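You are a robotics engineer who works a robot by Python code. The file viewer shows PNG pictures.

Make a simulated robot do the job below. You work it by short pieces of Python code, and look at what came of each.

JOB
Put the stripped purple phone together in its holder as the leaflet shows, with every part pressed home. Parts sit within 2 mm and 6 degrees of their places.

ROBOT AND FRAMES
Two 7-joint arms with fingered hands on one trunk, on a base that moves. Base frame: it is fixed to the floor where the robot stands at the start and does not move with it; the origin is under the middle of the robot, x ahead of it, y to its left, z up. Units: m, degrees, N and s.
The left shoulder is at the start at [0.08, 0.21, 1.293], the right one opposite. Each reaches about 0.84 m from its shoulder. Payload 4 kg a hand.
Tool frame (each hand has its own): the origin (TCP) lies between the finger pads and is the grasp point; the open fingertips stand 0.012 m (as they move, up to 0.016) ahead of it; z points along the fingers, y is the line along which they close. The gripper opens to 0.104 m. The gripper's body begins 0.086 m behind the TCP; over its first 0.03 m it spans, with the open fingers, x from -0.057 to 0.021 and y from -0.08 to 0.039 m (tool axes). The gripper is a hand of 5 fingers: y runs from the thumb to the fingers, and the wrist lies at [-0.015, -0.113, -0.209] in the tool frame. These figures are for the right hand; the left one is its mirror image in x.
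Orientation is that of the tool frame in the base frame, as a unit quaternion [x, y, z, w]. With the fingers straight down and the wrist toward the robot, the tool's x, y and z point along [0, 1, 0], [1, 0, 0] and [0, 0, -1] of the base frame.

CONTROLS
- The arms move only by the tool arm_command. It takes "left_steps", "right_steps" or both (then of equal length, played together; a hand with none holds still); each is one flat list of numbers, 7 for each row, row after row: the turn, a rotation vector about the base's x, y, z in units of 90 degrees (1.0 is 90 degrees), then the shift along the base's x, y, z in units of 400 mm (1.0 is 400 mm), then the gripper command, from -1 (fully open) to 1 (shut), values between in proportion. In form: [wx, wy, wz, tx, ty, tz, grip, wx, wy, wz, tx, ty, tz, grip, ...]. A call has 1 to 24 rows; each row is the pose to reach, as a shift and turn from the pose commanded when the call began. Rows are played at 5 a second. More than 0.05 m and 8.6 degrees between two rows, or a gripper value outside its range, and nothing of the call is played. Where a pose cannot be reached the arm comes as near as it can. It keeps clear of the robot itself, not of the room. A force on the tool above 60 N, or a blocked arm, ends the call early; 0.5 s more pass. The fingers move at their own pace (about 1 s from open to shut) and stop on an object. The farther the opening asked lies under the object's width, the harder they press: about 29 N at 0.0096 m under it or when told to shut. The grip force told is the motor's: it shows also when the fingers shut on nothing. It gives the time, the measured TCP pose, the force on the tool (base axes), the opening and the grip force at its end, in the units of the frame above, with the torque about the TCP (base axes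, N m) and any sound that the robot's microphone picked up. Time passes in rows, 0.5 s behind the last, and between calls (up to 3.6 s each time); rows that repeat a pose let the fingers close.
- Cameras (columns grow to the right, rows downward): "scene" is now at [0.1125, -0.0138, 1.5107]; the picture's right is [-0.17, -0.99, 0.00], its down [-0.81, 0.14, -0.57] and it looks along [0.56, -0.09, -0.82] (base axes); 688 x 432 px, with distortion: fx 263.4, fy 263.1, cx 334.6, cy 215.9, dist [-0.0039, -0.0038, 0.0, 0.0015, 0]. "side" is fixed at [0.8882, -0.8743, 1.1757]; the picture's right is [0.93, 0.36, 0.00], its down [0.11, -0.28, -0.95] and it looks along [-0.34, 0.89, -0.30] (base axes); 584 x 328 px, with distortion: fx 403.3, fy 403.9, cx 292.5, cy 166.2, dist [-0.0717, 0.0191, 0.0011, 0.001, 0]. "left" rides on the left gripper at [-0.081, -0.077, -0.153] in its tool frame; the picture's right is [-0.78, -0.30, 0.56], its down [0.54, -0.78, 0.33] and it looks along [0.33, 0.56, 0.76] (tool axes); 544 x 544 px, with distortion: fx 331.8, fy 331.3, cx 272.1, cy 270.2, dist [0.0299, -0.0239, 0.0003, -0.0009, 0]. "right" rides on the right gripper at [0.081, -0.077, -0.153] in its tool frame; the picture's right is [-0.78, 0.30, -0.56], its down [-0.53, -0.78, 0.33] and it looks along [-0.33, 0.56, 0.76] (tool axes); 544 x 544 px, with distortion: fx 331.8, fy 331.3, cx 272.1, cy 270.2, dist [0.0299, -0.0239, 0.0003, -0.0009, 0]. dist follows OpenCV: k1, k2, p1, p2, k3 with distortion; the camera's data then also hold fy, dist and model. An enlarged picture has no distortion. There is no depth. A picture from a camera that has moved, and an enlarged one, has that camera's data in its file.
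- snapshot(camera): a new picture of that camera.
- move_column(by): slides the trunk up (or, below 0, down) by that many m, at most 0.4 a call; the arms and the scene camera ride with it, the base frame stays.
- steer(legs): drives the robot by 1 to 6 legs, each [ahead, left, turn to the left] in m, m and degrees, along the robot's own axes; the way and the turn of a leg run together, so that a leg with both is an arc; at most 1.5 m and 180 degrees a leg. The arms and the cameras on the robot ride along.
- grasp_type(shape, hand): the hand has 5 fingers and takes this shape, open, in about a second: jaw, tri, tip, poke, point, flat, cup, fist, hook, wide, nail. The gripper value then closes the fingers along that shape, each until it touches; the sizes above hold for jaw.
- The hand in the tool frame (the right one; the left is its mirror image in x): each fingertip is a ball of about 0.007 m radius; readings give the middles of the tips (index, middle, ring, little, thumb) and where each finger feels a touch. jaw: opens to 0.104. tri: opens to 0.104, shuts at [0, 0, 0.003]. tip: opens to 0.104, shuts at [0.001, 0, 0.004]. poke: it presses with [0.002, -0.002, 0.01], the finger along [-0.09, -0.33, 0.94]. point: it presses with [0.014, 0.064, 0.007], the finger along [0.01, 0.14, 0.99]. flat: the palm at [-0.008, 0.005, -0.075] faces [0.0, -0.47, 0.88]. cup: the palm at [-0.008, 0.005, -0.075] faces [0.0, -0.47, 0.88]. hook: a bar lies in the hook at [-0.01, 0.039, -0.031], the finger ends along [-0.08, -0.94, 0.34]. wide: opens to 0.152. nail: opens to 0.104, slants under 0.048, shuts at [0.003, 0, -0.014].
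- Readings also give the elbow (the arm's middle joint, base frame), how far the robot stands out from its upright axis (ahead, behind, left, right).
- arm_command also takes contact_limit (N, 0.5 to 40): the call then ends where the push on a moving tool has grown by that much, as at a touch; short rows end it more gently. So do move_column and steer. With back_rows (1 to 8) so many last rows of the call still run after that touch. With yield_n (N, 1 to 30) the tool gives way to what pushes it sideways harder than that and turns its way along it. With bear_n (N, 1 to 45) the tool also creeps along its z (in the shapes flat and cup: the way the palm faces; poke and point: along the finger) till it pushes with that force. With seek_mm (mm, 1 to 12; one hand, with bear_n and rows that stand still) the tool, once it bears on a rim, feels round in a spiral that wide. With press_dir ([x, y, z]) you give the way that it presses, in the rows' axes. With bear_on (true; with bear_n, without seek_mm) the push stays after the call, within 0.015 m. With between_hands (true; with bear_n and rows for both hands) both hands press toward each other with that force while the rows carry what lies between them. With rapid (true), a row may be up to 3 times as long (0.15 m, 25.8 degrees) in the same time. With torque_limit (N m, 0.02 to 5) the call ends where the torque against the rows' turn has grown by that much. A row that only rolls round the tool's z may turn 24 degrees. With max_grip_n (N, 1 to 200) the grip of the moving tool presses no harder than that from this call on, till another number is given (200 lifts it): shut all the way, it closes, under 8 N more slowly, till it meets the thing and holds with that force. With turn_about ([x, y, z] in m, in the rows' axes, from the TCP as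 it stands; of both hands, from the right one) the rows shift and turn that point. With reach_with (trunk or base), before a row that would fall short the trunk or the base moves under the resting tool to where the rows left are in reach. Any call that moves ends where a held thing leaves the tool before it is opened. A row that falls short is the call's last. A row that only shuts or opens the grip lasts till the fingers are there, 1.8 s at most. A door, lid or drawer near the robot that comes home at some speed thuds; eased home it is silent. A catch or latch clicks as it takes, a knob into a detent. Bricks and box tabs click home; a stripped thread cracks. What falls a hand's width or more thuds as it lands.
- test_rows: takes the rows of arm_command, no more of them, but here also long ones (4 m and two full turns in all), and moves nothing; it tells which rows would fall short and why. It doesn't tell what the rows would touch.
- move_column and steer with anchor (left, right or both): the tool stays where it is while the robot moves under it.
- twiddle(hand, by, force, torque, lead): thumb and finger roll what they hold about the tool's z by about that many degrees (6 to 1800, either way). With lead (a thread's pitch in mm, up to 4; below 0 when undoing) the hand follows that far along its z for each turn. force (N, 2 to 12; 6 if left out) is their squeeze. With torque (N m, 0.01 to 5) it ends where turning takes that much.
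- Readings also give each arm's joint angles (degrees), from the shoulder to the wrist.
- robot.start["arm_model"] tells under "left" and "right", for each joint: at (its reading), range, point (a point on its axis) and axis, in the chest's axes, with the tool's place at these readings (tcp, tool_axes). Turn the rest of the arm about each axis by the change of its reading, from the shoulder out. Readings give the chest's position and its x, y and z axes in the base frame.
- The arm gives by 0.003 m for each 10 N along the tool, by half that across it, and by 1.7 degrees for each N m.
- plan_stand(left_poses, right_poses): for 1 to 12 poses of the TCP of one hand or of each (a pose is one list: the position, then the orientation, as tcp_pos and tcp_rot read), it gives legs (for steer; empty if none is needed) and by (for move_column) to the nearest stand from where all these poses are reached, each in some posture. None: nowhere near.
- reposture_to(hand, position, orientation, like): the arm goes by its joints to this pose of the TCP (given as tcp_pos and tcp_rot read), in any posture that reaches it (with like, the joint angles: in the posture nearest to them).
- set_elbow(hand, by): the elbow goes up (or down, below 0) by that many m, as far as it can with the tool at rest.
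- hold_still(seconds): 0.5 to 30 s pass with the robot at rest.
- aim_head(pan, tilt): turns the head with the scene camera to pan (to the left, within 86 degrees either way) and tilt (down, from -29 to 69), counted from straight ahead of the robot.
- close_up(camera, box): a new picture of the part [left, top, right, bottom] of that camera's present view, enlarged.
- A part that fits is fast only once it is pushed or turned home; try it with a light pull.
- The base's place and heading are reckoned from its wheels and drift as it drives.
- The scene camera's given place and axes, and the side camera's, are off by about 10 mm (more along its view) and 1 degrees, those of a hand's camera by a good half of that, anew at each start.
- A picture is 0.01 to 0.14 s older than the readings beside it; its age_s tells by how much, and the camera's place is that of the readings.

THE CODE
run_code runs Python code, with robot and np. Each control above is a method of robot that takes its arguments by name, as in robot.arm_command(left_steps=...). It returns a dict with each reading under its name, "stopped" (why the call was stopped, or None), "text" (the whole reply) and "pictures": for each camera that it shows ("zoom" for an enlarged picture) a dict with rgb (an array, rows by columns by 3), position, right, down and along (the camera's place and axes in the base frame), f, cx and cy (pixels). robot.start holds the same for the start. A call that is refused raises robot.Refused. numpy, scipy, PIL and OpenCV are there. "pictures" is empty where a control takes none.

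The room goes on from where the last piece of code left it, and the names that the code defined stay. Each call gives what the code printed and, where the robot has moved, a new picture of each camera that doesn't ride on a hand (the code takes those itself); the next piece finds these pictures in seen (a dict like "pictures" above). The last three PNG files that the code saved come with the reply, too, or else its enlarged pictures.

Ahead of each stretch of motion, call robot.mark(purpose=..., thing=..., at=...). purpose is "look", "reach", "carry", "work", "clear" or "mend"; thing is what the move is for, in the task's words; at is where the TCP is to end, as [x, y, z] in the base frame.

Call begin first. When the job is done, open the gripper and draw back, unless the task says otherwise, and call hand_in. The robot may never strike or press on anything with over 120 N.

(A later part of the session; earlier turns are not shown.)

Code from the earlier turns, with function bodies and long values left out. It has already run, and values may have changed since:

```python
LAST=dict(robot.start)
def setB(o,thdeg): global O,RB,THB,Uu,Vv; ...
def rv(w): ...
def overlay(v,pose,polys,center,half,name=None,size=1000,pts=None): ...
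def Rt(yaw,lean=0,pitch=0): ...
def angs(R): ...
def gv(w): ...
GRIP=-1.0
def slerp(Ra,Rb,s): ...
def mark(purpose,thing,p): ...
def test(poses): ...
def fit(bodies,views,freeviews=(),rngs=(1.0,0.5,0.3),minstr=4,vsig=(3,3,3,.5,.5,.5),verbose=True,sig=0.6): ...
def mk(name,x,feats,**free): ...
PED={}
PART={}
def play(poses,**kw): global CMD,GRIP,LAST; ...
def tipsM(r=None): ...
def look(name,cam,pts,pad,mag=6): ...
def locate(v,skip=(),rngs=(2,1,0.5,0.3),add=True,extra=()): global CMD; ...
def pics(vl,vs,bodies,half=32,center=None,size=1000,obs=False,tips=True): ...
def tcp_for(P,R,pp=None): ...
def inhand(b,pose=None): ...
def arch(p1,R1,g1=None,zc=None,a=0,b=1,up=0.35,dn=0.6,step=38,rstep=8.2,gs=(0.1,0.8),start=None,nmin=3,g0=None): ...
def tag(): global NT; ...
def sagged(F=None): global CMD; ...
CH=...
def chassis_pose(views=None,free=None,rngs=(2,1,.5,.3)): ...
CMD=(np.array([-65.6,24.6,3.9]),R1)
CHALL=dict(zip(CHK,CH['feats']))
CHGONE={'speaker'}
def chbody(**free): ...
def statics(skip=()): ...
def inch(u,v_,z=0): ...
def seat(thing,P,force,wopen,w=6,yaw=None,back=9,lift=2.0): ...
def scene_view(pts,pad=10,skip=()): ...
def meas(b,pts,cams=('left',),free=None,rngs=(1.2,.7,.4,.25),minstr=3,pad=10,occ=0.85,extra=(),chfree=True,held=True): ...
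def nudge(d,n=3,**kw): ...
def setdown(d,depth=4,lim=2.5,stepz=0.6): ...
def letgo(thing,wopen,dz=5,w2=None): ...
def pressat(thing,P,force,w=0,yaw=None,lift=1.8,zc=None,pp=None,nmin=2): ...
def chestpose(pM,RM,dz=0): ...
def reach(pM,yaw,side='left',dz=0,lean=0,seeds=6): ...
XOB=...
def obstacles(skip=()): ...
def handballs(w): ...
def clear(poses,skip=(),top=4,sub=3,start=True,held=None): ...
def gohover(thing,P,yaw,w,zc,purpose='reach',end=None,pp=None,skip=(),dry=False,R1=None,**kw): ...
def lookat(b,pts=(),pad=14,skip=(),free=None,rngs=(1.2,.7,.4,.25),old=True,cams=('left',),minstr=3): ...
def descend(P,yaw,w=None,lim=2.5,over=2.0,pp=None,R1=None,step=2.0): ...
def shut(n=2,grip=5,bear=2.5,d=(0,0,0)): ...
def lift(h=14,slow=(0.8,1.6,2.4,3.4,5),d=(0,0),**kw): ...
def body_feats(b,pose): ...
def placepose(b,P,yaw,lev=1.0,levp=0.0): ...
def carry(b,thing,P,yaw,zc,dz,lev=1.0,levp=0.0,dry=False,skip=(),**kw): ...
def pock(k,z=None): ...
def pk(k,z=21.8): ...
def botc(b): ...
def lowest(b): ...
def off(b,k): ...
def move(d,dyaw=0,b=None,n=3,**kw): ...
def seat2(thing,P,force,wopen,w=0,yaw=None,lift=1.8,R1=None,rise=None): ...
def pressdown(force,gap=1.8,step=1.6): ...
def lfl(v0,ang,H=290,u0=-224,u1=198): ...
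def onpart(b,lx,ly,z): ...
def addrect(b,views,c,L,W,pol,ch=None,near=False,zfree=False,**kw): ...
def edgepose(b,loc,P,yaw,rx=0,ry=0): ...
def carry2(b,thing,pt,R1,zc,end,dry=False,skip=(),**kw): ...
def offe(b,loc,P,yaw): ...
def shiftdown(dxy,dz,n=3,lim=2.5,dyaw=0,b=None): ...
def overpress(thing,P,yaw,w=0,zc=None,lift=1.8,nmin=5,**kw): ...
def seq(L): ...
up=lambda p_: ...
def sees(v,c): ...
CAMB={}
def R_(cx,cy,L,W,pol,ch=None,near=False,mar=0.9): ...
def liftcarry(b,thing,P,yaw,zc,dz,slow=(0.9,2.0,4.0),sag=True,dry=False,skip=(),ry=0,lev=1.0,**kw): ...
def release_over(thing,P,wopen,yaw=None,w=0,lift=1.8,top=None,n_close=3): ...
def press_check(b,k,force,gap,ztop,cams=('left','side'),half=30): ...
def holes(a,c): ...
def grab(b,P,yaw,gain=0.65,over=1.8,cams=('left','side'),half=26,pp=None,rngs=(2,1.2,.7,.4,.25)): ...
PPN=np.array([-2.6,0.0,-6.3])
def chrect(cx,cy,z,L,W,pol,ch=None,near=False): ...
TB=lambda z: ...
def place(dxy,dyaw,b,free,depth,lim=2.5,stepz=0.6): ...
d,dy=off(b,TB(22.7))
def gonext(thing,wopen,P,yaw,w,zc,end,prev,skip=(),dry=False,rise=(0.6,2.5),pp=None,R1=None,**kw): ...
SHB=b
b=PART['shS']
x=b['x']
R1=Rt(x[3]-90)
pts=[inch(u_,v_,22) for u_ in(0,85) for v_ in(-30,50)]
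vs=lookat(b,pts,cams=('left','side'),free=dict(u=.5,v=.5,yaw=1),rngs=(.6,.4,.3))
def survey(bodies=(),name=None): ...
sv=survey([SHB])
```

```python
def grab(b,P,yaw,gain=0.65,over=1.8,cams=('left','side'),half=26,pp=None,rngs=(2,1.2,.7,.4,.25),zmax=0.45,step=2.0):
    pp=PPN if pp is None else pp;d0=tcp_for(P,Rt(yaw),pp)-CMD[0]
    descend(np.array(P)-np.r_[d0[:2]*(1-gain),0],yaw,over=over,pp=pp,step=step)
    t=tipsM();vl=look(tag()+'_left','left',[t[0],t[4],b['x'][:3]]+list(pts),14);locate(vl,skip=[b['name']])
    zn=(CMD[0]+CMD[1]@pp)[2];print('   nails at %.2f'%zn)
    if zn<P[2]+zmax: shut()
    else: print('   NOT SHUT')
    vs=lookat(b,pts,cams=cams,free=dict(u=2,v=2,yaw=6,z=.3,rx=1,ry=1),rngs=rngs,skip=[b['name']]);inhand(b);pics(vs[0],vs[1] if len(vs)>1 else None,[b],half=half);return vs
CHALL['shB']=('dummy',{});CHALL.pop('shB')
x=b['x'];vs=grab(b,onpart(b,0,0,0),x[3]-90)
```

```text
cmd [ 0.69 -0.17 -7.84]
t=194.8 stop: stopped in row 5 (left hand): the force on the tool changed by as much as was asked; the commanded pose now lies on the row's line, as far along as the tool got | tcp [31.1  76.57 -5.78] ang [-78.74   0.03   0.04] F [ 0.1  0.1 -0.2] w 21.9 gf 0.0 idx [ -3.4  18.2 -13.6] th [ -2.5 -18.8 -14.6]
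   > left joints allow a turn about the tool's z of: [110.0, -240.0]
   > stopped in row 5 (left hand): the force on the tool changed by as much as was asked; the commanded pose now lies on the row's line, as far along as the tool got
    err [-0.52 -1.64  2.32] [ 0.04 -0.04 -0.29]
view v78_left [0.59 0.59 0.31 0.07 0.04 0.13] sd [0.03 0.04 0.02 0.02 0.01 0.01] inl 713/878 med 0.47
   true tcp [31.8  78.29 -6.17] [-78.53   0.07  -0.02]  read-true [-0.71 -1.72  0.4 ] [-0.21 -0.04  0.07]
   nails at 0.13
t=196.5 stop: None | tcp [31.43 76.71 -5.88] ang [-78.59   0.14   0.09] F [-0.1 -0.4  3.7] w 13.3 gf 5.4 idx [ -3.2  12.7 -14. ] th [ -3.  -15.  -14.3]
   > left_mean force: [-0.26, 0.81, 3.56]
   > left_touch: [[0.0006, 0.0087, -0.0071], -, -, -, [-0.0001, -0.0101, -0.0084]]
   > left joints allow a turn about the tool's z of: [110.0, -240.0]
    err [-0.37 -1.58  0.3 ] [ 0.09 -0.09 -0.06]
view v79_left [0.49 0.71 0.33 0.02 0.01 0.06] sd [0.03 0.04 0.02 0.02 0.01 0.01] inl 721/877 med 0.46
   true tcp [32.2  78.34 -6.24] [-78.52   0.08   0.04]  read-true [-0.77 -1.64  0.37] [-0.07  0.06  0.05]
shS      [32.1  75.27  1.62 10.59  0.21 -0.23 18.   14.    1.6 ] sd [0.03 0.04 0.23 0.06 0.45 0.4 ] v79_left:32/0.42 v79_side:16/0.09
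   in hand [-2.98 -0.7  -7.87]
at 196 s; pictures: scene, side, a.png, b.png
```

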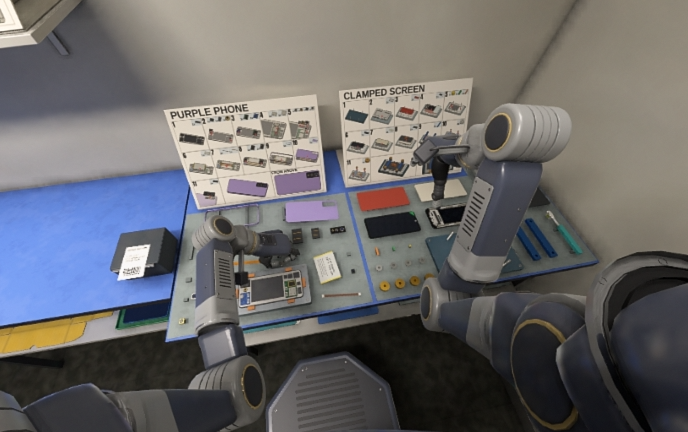

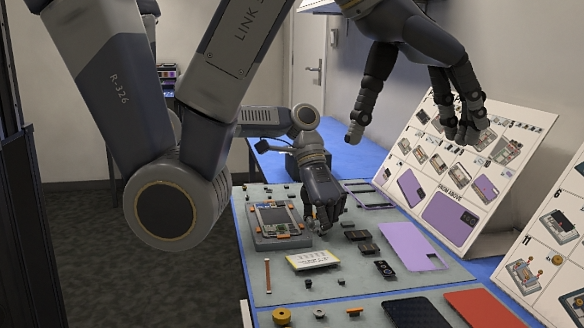

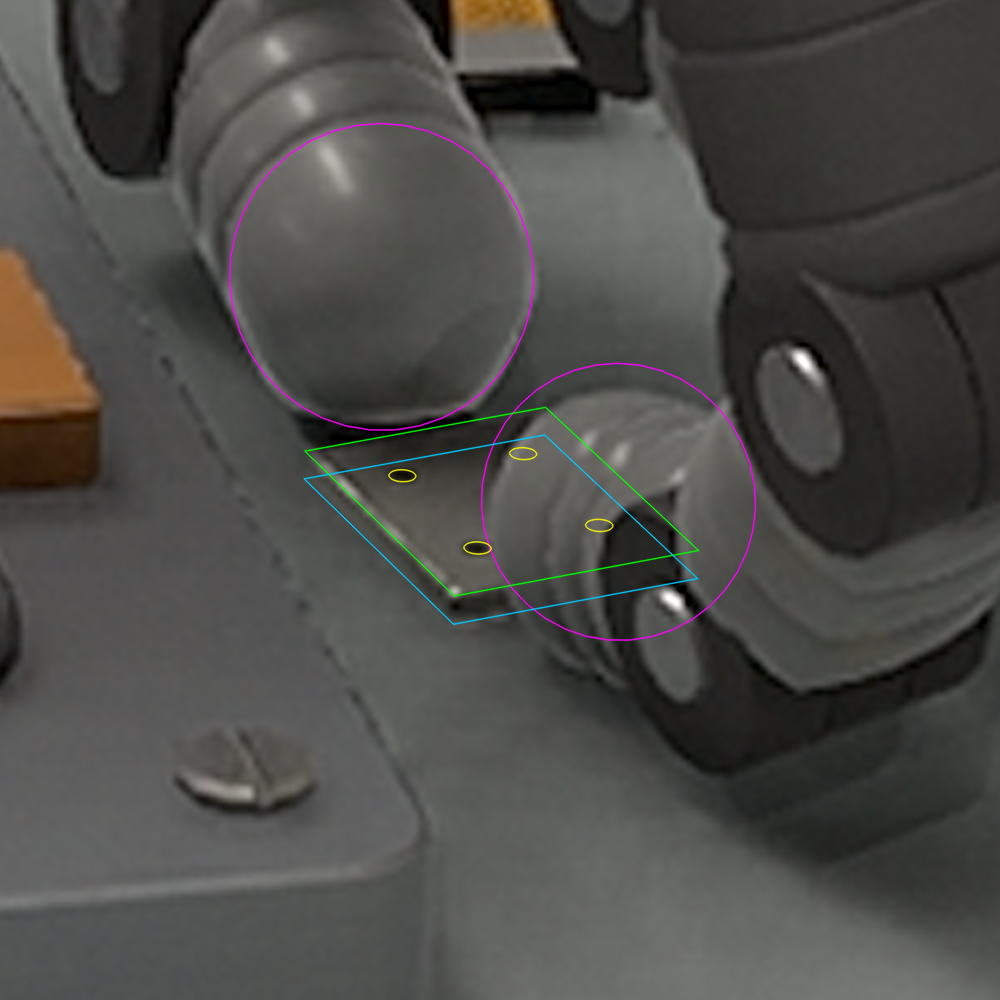

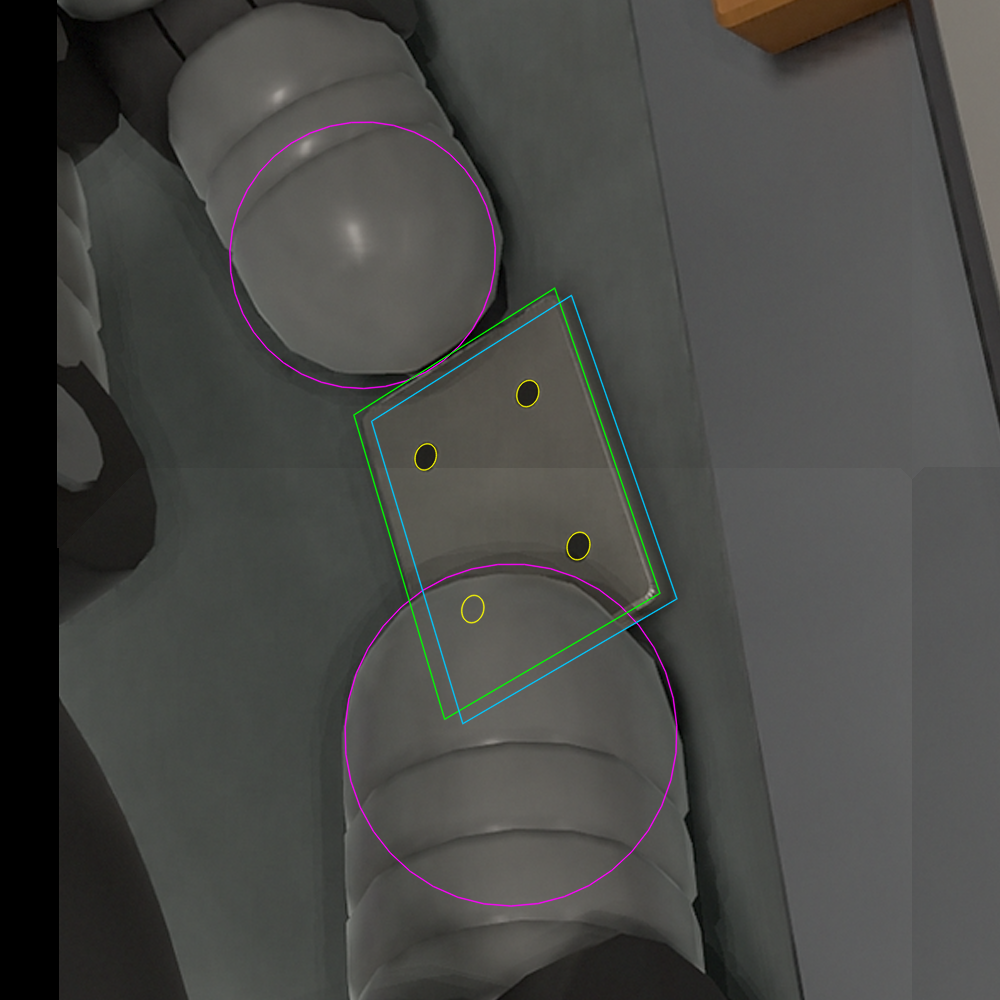

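```python
def clear(poses,skip=(),top=4,sub=3,start=True,held=None,need=None):
    O_=obstacles(skip);res={};L=([(CMD[0],CMD[1],GRIP)] if start else [])+list(poses);Q=[(0,L[0])]
    for i in range(len(L)-1):
        for s in np.arange(1,sub+1)/sub: Q.append((i+s,(L[i][0]*(1-s)+L[i+1][0]*s,slerp(L[i][1],L[i+1][1],s),L[i][2]*(1-s)+L[i+1][2]*s)))
    for i,(p,Ra,g_) in Q:
        w=(1-g_)*52
        if held is not None: w=max(w,held.get('wgrip',10))
        nm,C,r_=handballs(w)
        if held is not None:
            x=np.array(held['x']);n1,n2=[max(5,int(a/4)) for a in x[6:8]];A=np.array([[a,b_,-1] for a in np.linspace(-.5,.5,n1) for b_ in np.linspace(-.5,.5,n2)])*x[6:9]
            if 'pts' in held: A=held['pts']
            C=np.vstack([C,held['hold'][0]+A@held['hold'][1].T]);r_=np.r_[r_,np.zeros(len(A))];nm=nm+['part']*len(A)
        C=p+C@Ra.T
        for k,(u,v_,yw,L_,W_,z0,z1) in O_.items():
            q=(C-[u,v_,(z0+z1)/2])@rv([0,0,yw]);e=abs(q)-[L_/2,W_/2,(z1-z0)/2];d=np.linalg.norm(np.maximum(e,0),axis=1)+np.minimum(e.max(1),0)-r_
            j=d.argmin()
            if k not in res or d[j]<res[k][0]: res[k]=(d[j],nm[j],i)
    print('  clear:',', '.join('%s %.1f(%s@%.1f)'%(k,*x) for k,x in sorted(res.items(),key=lambda a:a[1][0])[:top]),' n=%d'%len(poses))
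    m=min(x[0] for x in res.values())
    if not start and len(poses)>1 and m<(GUARD if need is None else need): raise RuntimeError('too close')
    return m
GUARD=1.5
def liftcarry(b,thing,P,yaw,zc,dz,slow=(0.9,2.0,4.0),sag=True,dry=False,skip=(),lev=1.0,pose=None,**kw):
    F=RB.T@np.array(LAST['left_wrist_force']);p0,Ra=CMD;p0=p0-(F*[0.15,0.15,0.3] if sag else 0);pre=[(p0+[0,0,z_],Ra,GRIP) for z_ in slow]
    pt,R1=pose or placepose(b,np.array(P,float)+[0,0,dz],yaw,lev,0);k=dict(a=0.08,b=0.95,up=0.25,dn=0.7,nmin=8);k.update(kw)
    ps_=pre+arch(pt,R1,None,zc=zc,start=(pre[-1][0],Ra) if pre else None,**k);print('  to',np.round(pt,2),np.round(angs(R1),1));clear(ps_[len(pre):],skip=list(skip)+[b['name']],held=b,top=6,start=False)
    if dry: test(ps_[-24:]);return ps_
    globals()['CMD']=(p0,Ra);mark('carry',thing,pt-[0,0,dz])
    if len(ps_)>24:
        n=len(ps_)-24;n=max(n,len(pre));r=play(ps_[:n])
        if r['stopped']: return r
        globals()['CMD']=ps_[n-1][:2];ps_=ps_[n:]
    return play(ps_)
def gonext(thing,wopen,P,yaw,w,zc,end,prev,skip=(),dry=False,rise=(0.6,2.5),pp=None,R1=None,sag=True,**kw):
    """let go, rise and flow on to hover at the next part"""
    F=RB.T@np.array(LAST['left_wrist_force']);p0,Ra=CMD;p0=p0-(F*[0.15,0.15,0.3] if sag else 0);g1=gv(wopen);pre=[(p0,Ra,g1)]+[(p0+[0,0,z_],Ra,g1) for z_ in rise]
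    R1=Rt(yaw) if R1 is None else R1;pp=PPN if pp is None else pp;pt=tcp_for(P,R1,pp);k=dict(a=0.12,b=0.9,up=0.3,dn=0.55,nmin=8,gs=(.2,.7));k.update(kw)
    ps_=arch(pt,R1,gv(w),zc=zc,start=(pre[-1][0],Ra),g0=g1,**k);clear(ps_[1:],skip=skip,start=False,top=5)
    if dry: test((pre+ps_)[-24:]);return ps_
    globals()['CMD']=(p0,Ra)
    if len(pre)+len(ps_)>24:
        mark('clear',prev,pre[-1][0]);play(pre);globals()['CMD']=(pre[-1][0],Ra);pre=[]
    mark('reach',thing,tcp_for(end,R1,pp));return play(pre+ps_)
b['gone']=True;b['wgrip']=13.3
TS=lambda z:list(inch(55,1,z))+[CH['x'][3],0,0,18,14,0]
liftcarry(b,'small shield',TS(24.3)[:3],CH['x'][3],32,4.2,nmin=9,a=0.25,up=0.45,dn=0.7,lev=0)
pts=[inch(u_,v_,22) for u_ in(20,92) for v_ in(-48,20)]
vs=meas(b,pts,cams=('left','scene'),free=dict(u=1,v=1,z=.4,yaw=3,rx=2,ry=2),rngs=(1.5,1,.6,.4,.25));d,dy=off(b,TS(22.7));pics(vs[0],vs[1],[b,mk('t',TS(22.8),[])],half=26)
```

```text
to [56.04  4.38 20.63] [-88.8   0.    0. ]
  clear: shBP 3.9(part@8.0), mainP 4.3(part@8.0), chassis 5.1(part@8.0), plate 7.3(thumb@0.0), earP 8.1(part@8.0), s6 8.7(idx@8.0)  n=9
t=199.3 stop: None | tcp [54.86  2.55 19.99] ang [-89.11   0.18  -0.04] F [ 0.4 -0.4  0.1] w 13.0 gf 4.8 idx [ -3.2  12.7 -14. ] th [ -3.  -15.  -14.3]
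   > left_touch: [[0.0011, 0.0079, -0.0079], -, -, -, [0.0017, -0.01, -0.0079]]
   > left joints allow a turn about the tool's z of: [50.0, -260.0]
    err [-1.18 -1.83 -0.64] [ 0.18  0.04 -0.27]
view v81_scene [-0.1  -0.59 -0.14 -0.07  0.09 -0.08] sd [0.64 0.57 0.38 0.05 0.05 0.02] inl 660/685 med 0.13
view v80_left [ 1.51 -0.19  0.53  0.15  0.3   0.21] sd [0.1  0.09 0.12 0.04 0.04 0.01] inl 386/447 med 0.51
   true tcp [56.7   2.96 20.51] [-88.88   0.36  -0.37]  read-true [-1.84 -0.41 -0.52] [-0.22 -0.18  0.33]
   chassis [ 0.31  0.06 21.8   0.2 ]
shS      [56.32 -0.04 27.97  0.22  0.28  0.47 18.   14.    1.6 ] sd [0.05 0.05 0.09 0.21 0.51 0.43] v80_left:36/0.48 v81_scene:48/0.22
   in hand [-3.01 -0.53 -7.78]
   need [-1.    1.29] dyaw -0.03 bottom z [26.41 26.48 26.26 26.33]
at 199 s; pictures: scene, side, a.png, b.png
```

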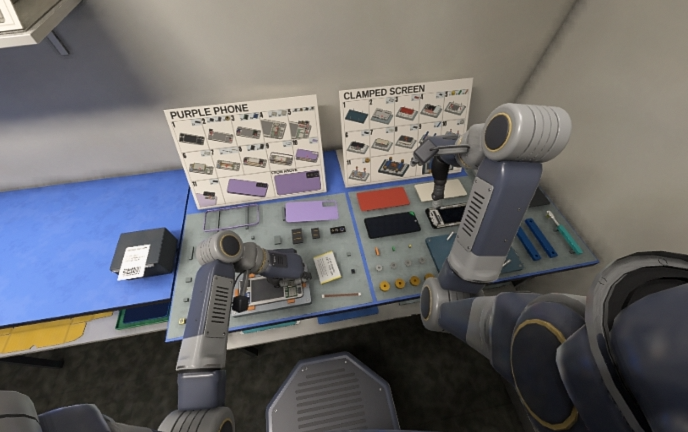

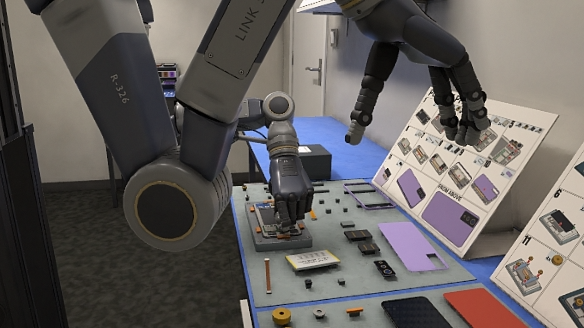

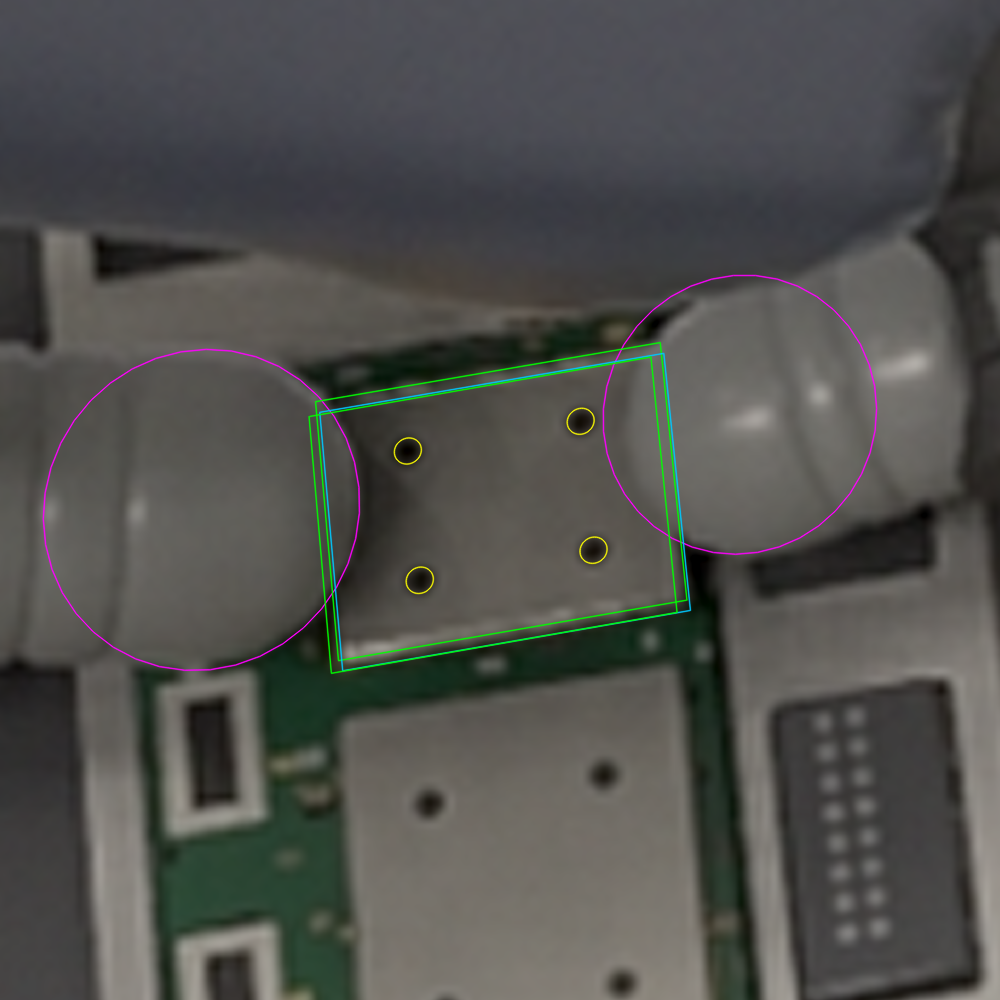

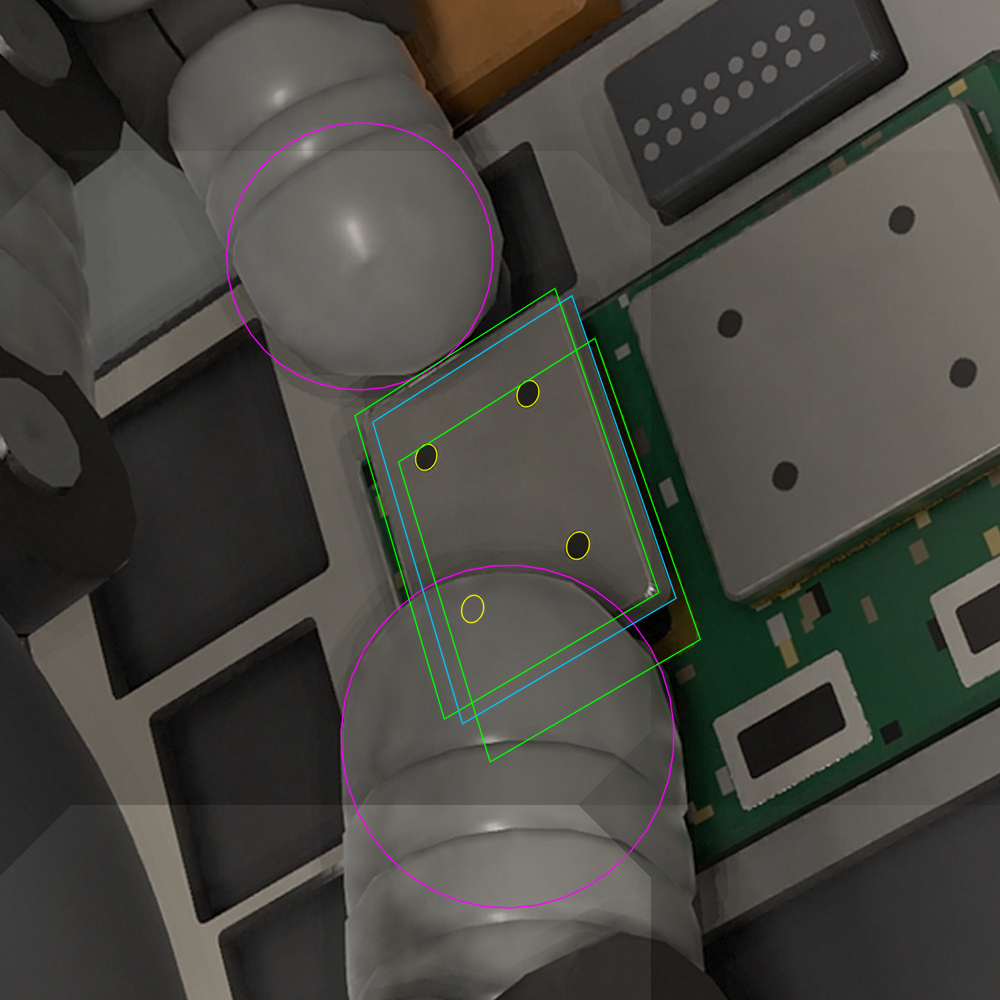

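```python
CHGONE.update(['fS','fSi'])
place(d*0.7,dy,b,1.2,4.8)
vs=meas(b,pts,cams=('left','scene'),free=dict(u=1,v=1,z=.4,yaw=3,rx=2,ry=2),rngs=(1.5,1,.6,.4,.25));d,dy=off(b,TS(22.7));pics(vs[0],vs[1],[b,mk('t',TS(22.8),[])],half=26)
```

```text
cmd [-0.7  0.9] -0.03
t=202.0 stop: stopped in row 11 (left hand): the force on the tool changed by as much as was asked; the commanded pose now lies on the row's line, as far along as the tool got | tcp [54.39  4.19 15.99] ang [-89.11   0.18  -0.04] F [-1.  -1.   0.7] w 13.0 gf 4.9 idx [ -3.2  12.7 -14. ] th [ -3.  -15.  -14.3]
   > left_touch: [[0.0015, 0.0084, -0.0082], -, -, -, [0.0007, -0.0102, -0.0077]]
   > left joints allow a turn about the tool's z of: [60.0, -260.0]
   > heard: snap
   > stopped in row 11 (left hand): the force on the tool changed by as much as was asked; the commanded pose now lies on the row's line, as far along as the tool got
    err [-1.67  0.26  1.78] [-0.22 -0.15 -0.14]
view v83_scene [-0.33 -0.82 -0.2  -0.06  0.09 -0.13] sd [0.63 0.57 0.38 0.05 0.05 0.02] inl 640/664 med 0.14
view v82_left [-0.13 -0.71 -0.24  0.34  0.07  0.11] sd [0.09 0.08 0.12 0.03 0.04 0.01] inl 362/440 med 0.45
   true tcp [55.83  4.61 16.43] [-88.95   0.52  -0.14]  read-true [-1.44 -0.42 -0.44] [-0.16 -0.34  0.1 ]
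   chassis [ 0.24  0.07 21.8   0.21]
shS      [55.22  1.35 24.37  0.57  0.14  0.06 18.   14.    1.6 ] sd [0.05 0.05 0.09 0.21 0.5  0.43] v82_left:36/0.44 v83_scene:48/0.22
   in hand [-3.22 -0.63 -7.96]
   need [ 0.02 -0.08] dyaw -0.36 bottom z [22.76 22.79 22.74 22.78]
at 202 s; pictures: scene, side, a.png, b.png
```

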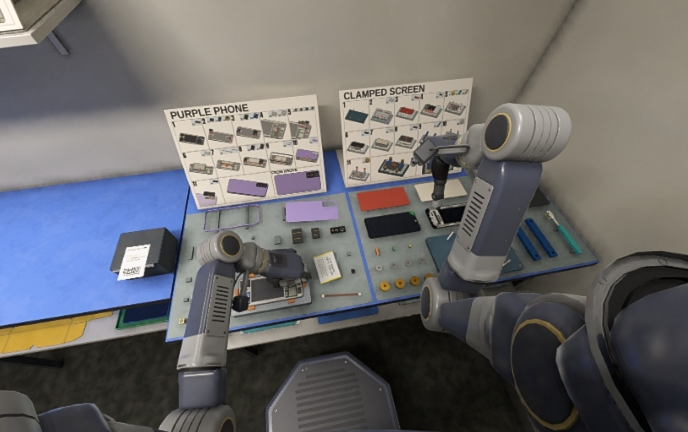

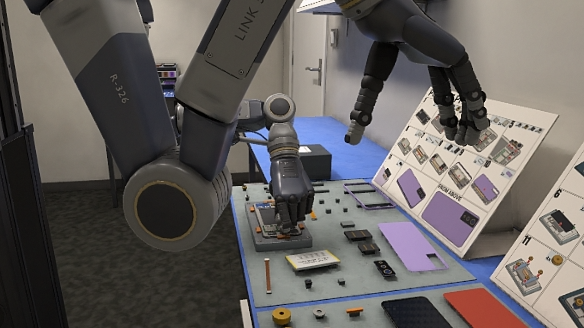

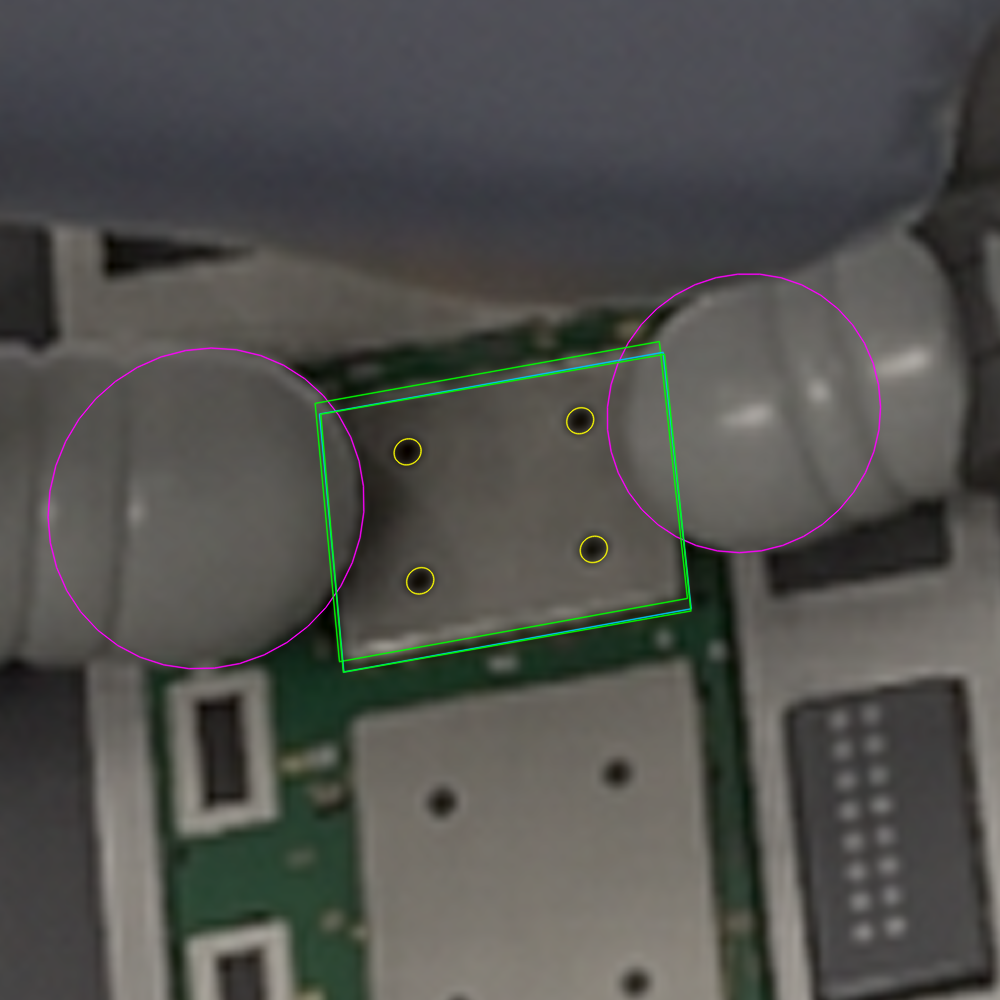

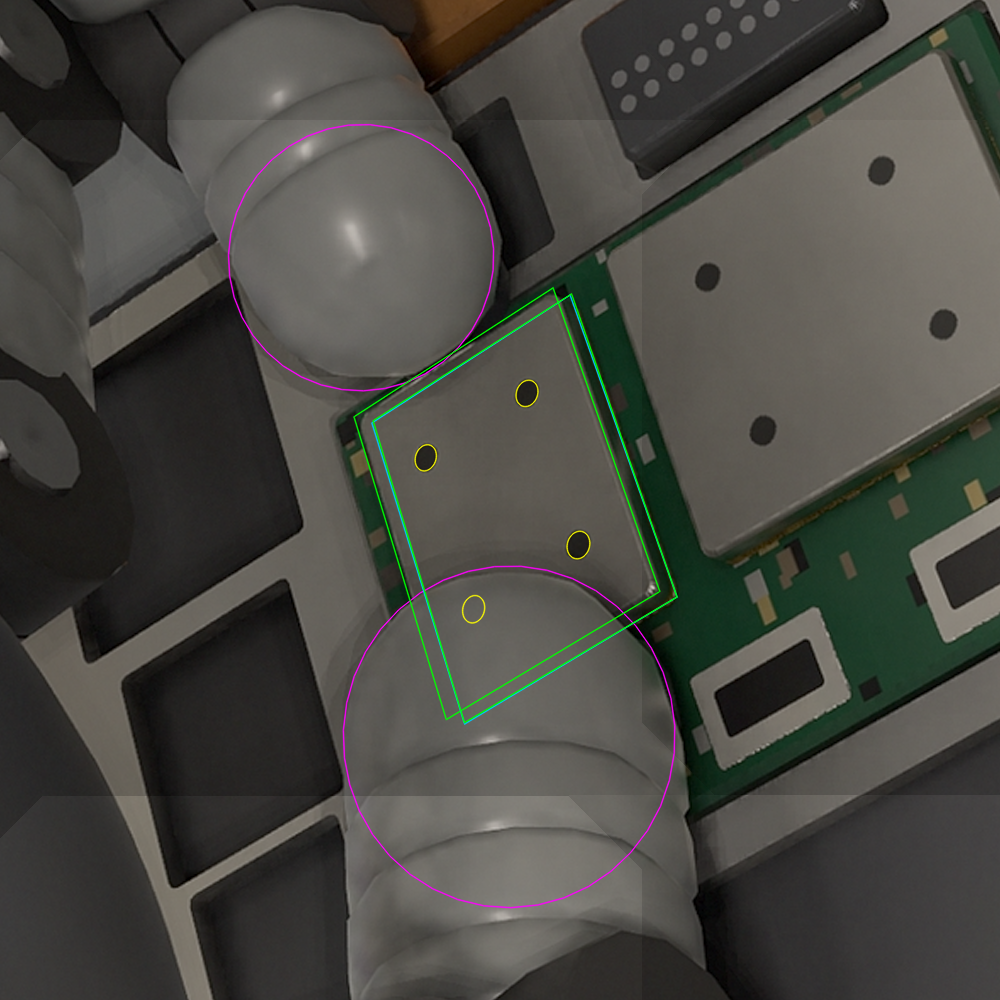

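```python
SHS=b;XOB['shSP']=(55.2,1.3,0,18,14,0,24.4)
SHB['free']=dict(u=.5,v=.5,z=.7,yaw=1);SHB['x'][4:6]=[0,0];fit([SHB],vs,rngs=(.6,.4,.3),minstr=3)
release_over('big shield',inch(55,-20,24.6),18,w=4,n_close=4,lift=1.8,top=22.0)
pressdown(8,gap=2.2);Fz=max((RB.T@np.array(LAST['left_wrist_force']))[2],0)
vs=meas(SHB,pts,cams=('left','scene'),free=dict(u=.5,v=.5,z=.7,yaw=1),rngs=(.6,.4,.25),held=False);sagged([0,0,Fz*1.3])
SHS['free']=dict(u=.5,v=.5,z=.7,yaw=1);fit([SHS],vs,rngs=(.6,.4,.3),minstr=3)
pics(vs[0],vs[1],[SHB,SHS],half=26)
```

```text
shB      [ 55.33 -19.67  24.42  -0.52   0.     0.    18.    22.     1.6 ] sd [0.05 0.04 0.09 0.13] v82_left:48/0.48 v83_scene:48/0.22
t=204.5 stop: None | tcp [ 55.   -17.39  20.67] ang [-89.11  -0.39   0.26] F [-0.3 -0.1  0.2] w 5.7 gf 0.1 idx [ -4.2   7.9 -14.5] th [ -2.7 -10.9 -15.2]
   > left joints allow a turn about the tool's z of: [50.0, -170.0]
    err [-1.26 -0.69  0.57] [-0.39 -0.27 -0.16]
t=206.3 stop: stopped in row 6 (left hand): the force on the tool changed by as much as was asked; the commanded pose now lies on the row's line, as far along as the tool got | tcp [ 56.11 -16.81  16.77] ang [-89.11  -0.5    0.23] F [-0.9  0.   0.6] w 3.2 gf 5.2 idx [ -3.8   6.  -15.8] th [ -3.3  -7.5 -16.9]
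   > left joints allow a turn about the tool's z of: [50.0, -170.0]
   > stopped in row 6 (left hand): the force on the tool changed by as much as was asked; the commanded pose now lies on the row's line, as far along as the tool got
    err [1.11 0.58 5.7 ] [-0.11  0.03 -0.  ]
view v85_scene [ 0.07 -0.38 -2.2  -0.03  0.11 -0.08] sd [0.7  0.68 0.42 0.06 0.06 0.03] inl 472/513 med 0.27
view v84_left [ 1.25  0.21 -0.68  0.32  0.24 -0.15] sd [0.15 0.15 0.23 0.06 0.06 0.04] inl 91/224 med 1.29
   true tcp [ 56.91 -16.27  15.72] [-89.21  -0.11  -0.01]  read-true [-0.79 -0.54  1.06] [ 0.11 -0.39  0.23]
   chassis [-0.16 -0.32 21.8   0.14]
shB      [ 54.86 -20.    24.3   -0.55   0.     0.    18.    22.     1.6 ] sd [0.07 0.06 0.12 0.26] v84_left:24/0.44 v85_scene:24/0.21
shS      [55.25  1.27 23.66  0.51  0.14  0.06 18.   14.    1.6 ] sd [0.16 0.21 0.3  0.19] v84_left:41/0.44
at 206 s; pictures: scene, side, a.png, b.png
```

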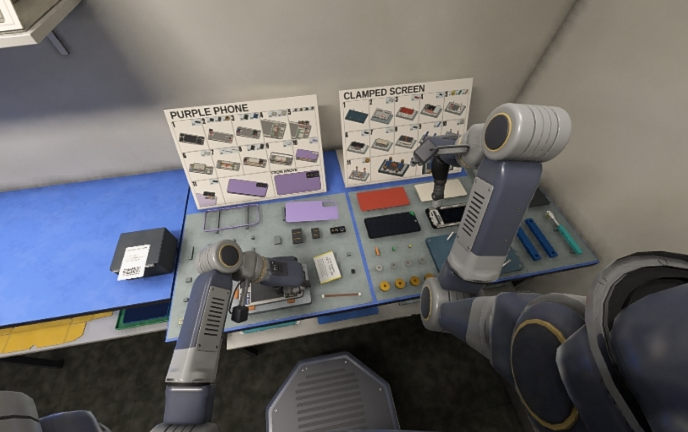

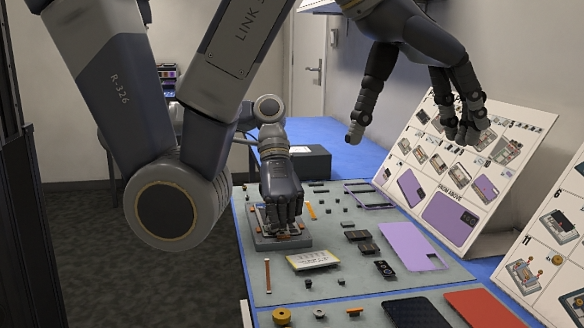

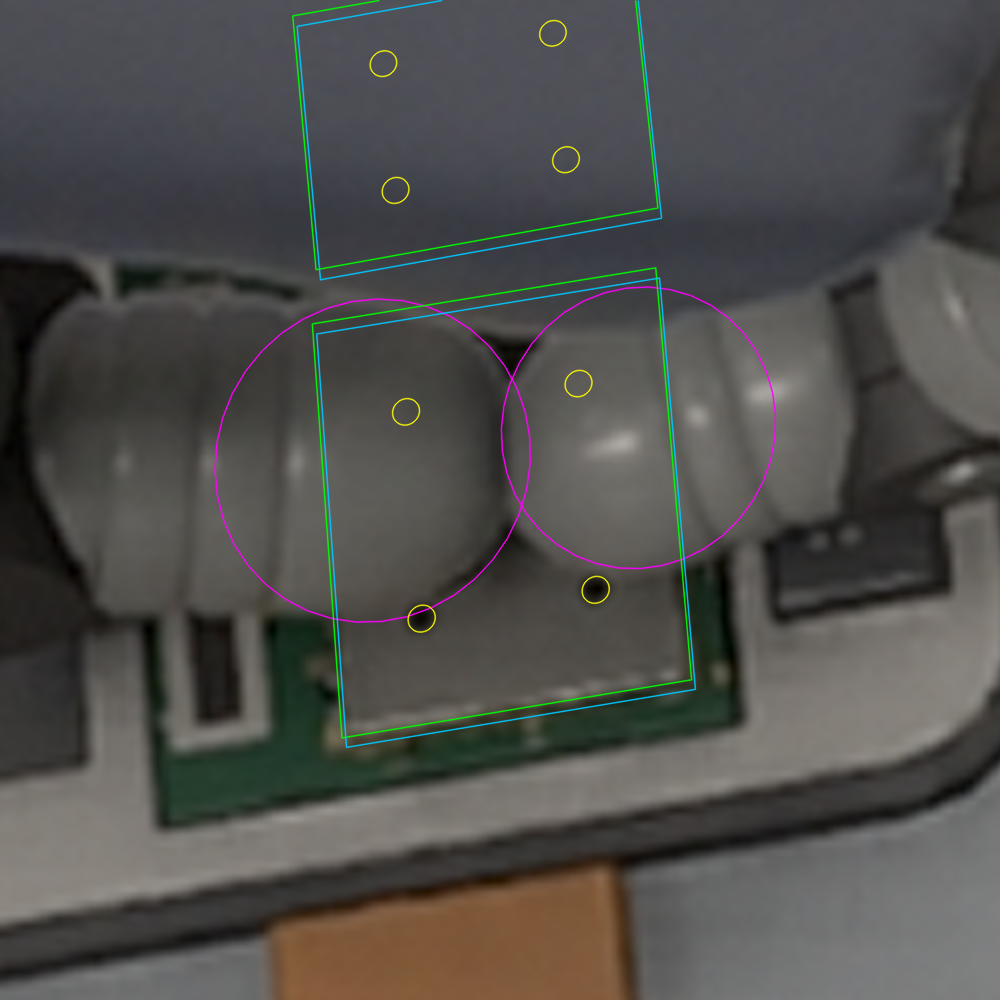

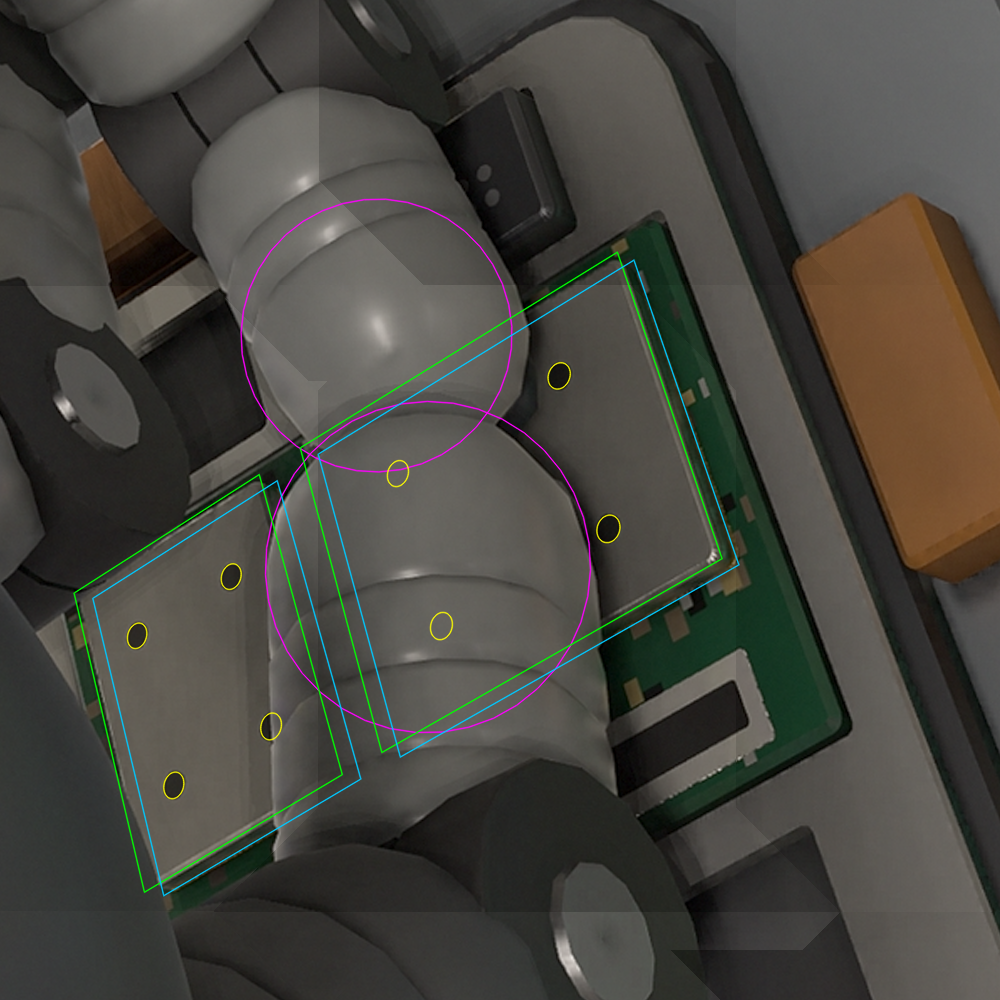

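```python
CDIM={'cam1':(16,4.6,6.1,5.37,0.0),'cam2':(12,4.6,6.05,3.98,7.0),'front':(9,3.6,5.05,2.97,7.0),'cam3':(10,4.1,5.6,3.2,7.0)}
for k,(L_,H_,Ht,D_,z0) in CDIM.items():
    ln=CAMB[k]['lens'];yw=CAMB[k]['x'][3] if k=='cam1' else 0
    PART[k]=mk(k,[ln[0],ln[1],z0+H_,yw,0,0,L_,L_,H_],[('circ',dict(D=D_,c=[0,0,ln[2]-z0-H_],pol=1,ch=[-.7,-.3,1],n=32))]);XOB.pop(k,None)
for k in ('cam2','front','cam3'): x=PART[k]['x'];XOB['rest_'+k]=(x[0],x[1],0,8,8,0,7)
b=PART['cam1'];x=b['x']
R1=Rt(x[3]);clear([(tcp_for(onpart(b,0,0,2.8),R1,PPN),R1,gv(18))],skip=['cam1'],start=False)
gohover('big camera',onpart(b,0,0,9.5),x[3],18,38,a=0.07,b=0.95,up=0.2,dn=0.68,end=onpart(b,0,0,2.8))
pts=[PED[k]['x'][:3] for k in ('pI',)]+[[-157,13,7],[-157,-42,12],[-100,0,18]]
vs=lookat(b,pts,cams=('left','side'),free=dict(u=.3,v=.3),rngs=(.6,.4,.3));inhand(b);pics(vs[0],vs[1],[b],half=24)
```

```text
clear: pJ 6.4(thumb@0.0), cam2 10.9(thumb@0.0), rest_cam2 14.2(thumb@0.0), pH 19.4(idx@0.0)  n=1
  clear: cam1 7.0(idx@13.0), pJ 9.8(thumb@13.0), cam2 12.5(thumb@13.0), shBP 14.0(idx@0.0), earP 15.9(idx@0.0)  n=14
t=209.8 stop: None | tcp [-205.23   18.89    3.03] ang [-13.72  -0.26  -0.49] F [-0.2 -0.1  0.5] w 18.3 gf 0.1 idx [ -3.1  16.9 -12.4] th [ -1.5 -16.6 -15. ]
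   > left joints allow a turn about the tool's z of: [80.0, -230.0]
    err [-1.61 -0.54 -0.17] [-0.53 -0.14 -0.14]
view v86_left [ 0.6  -0.09  0.62 -0.09 -0.02  0.11] sd [0.11 0.08 0.08 0.03 0.04 0.01] inl 160/189 med 0.57
   true tcp [-205.2    18.58    3.72] [-13.59  -0.33  -0.6 ]  read-true [-0.03  0.31 -0.69] [-0.13  0.07  0.11]
cam1     [-201.15   18.76    4.6   -13.59    0.      0.     16.     16.      4.6 ] sd [0.02 0.02] v86_left:32/0.25 v86_side:29/0.41
   in hand [-3.9   1.12 -0.87]
at 210 s; pictures: scene, side, a.png, b.png
```

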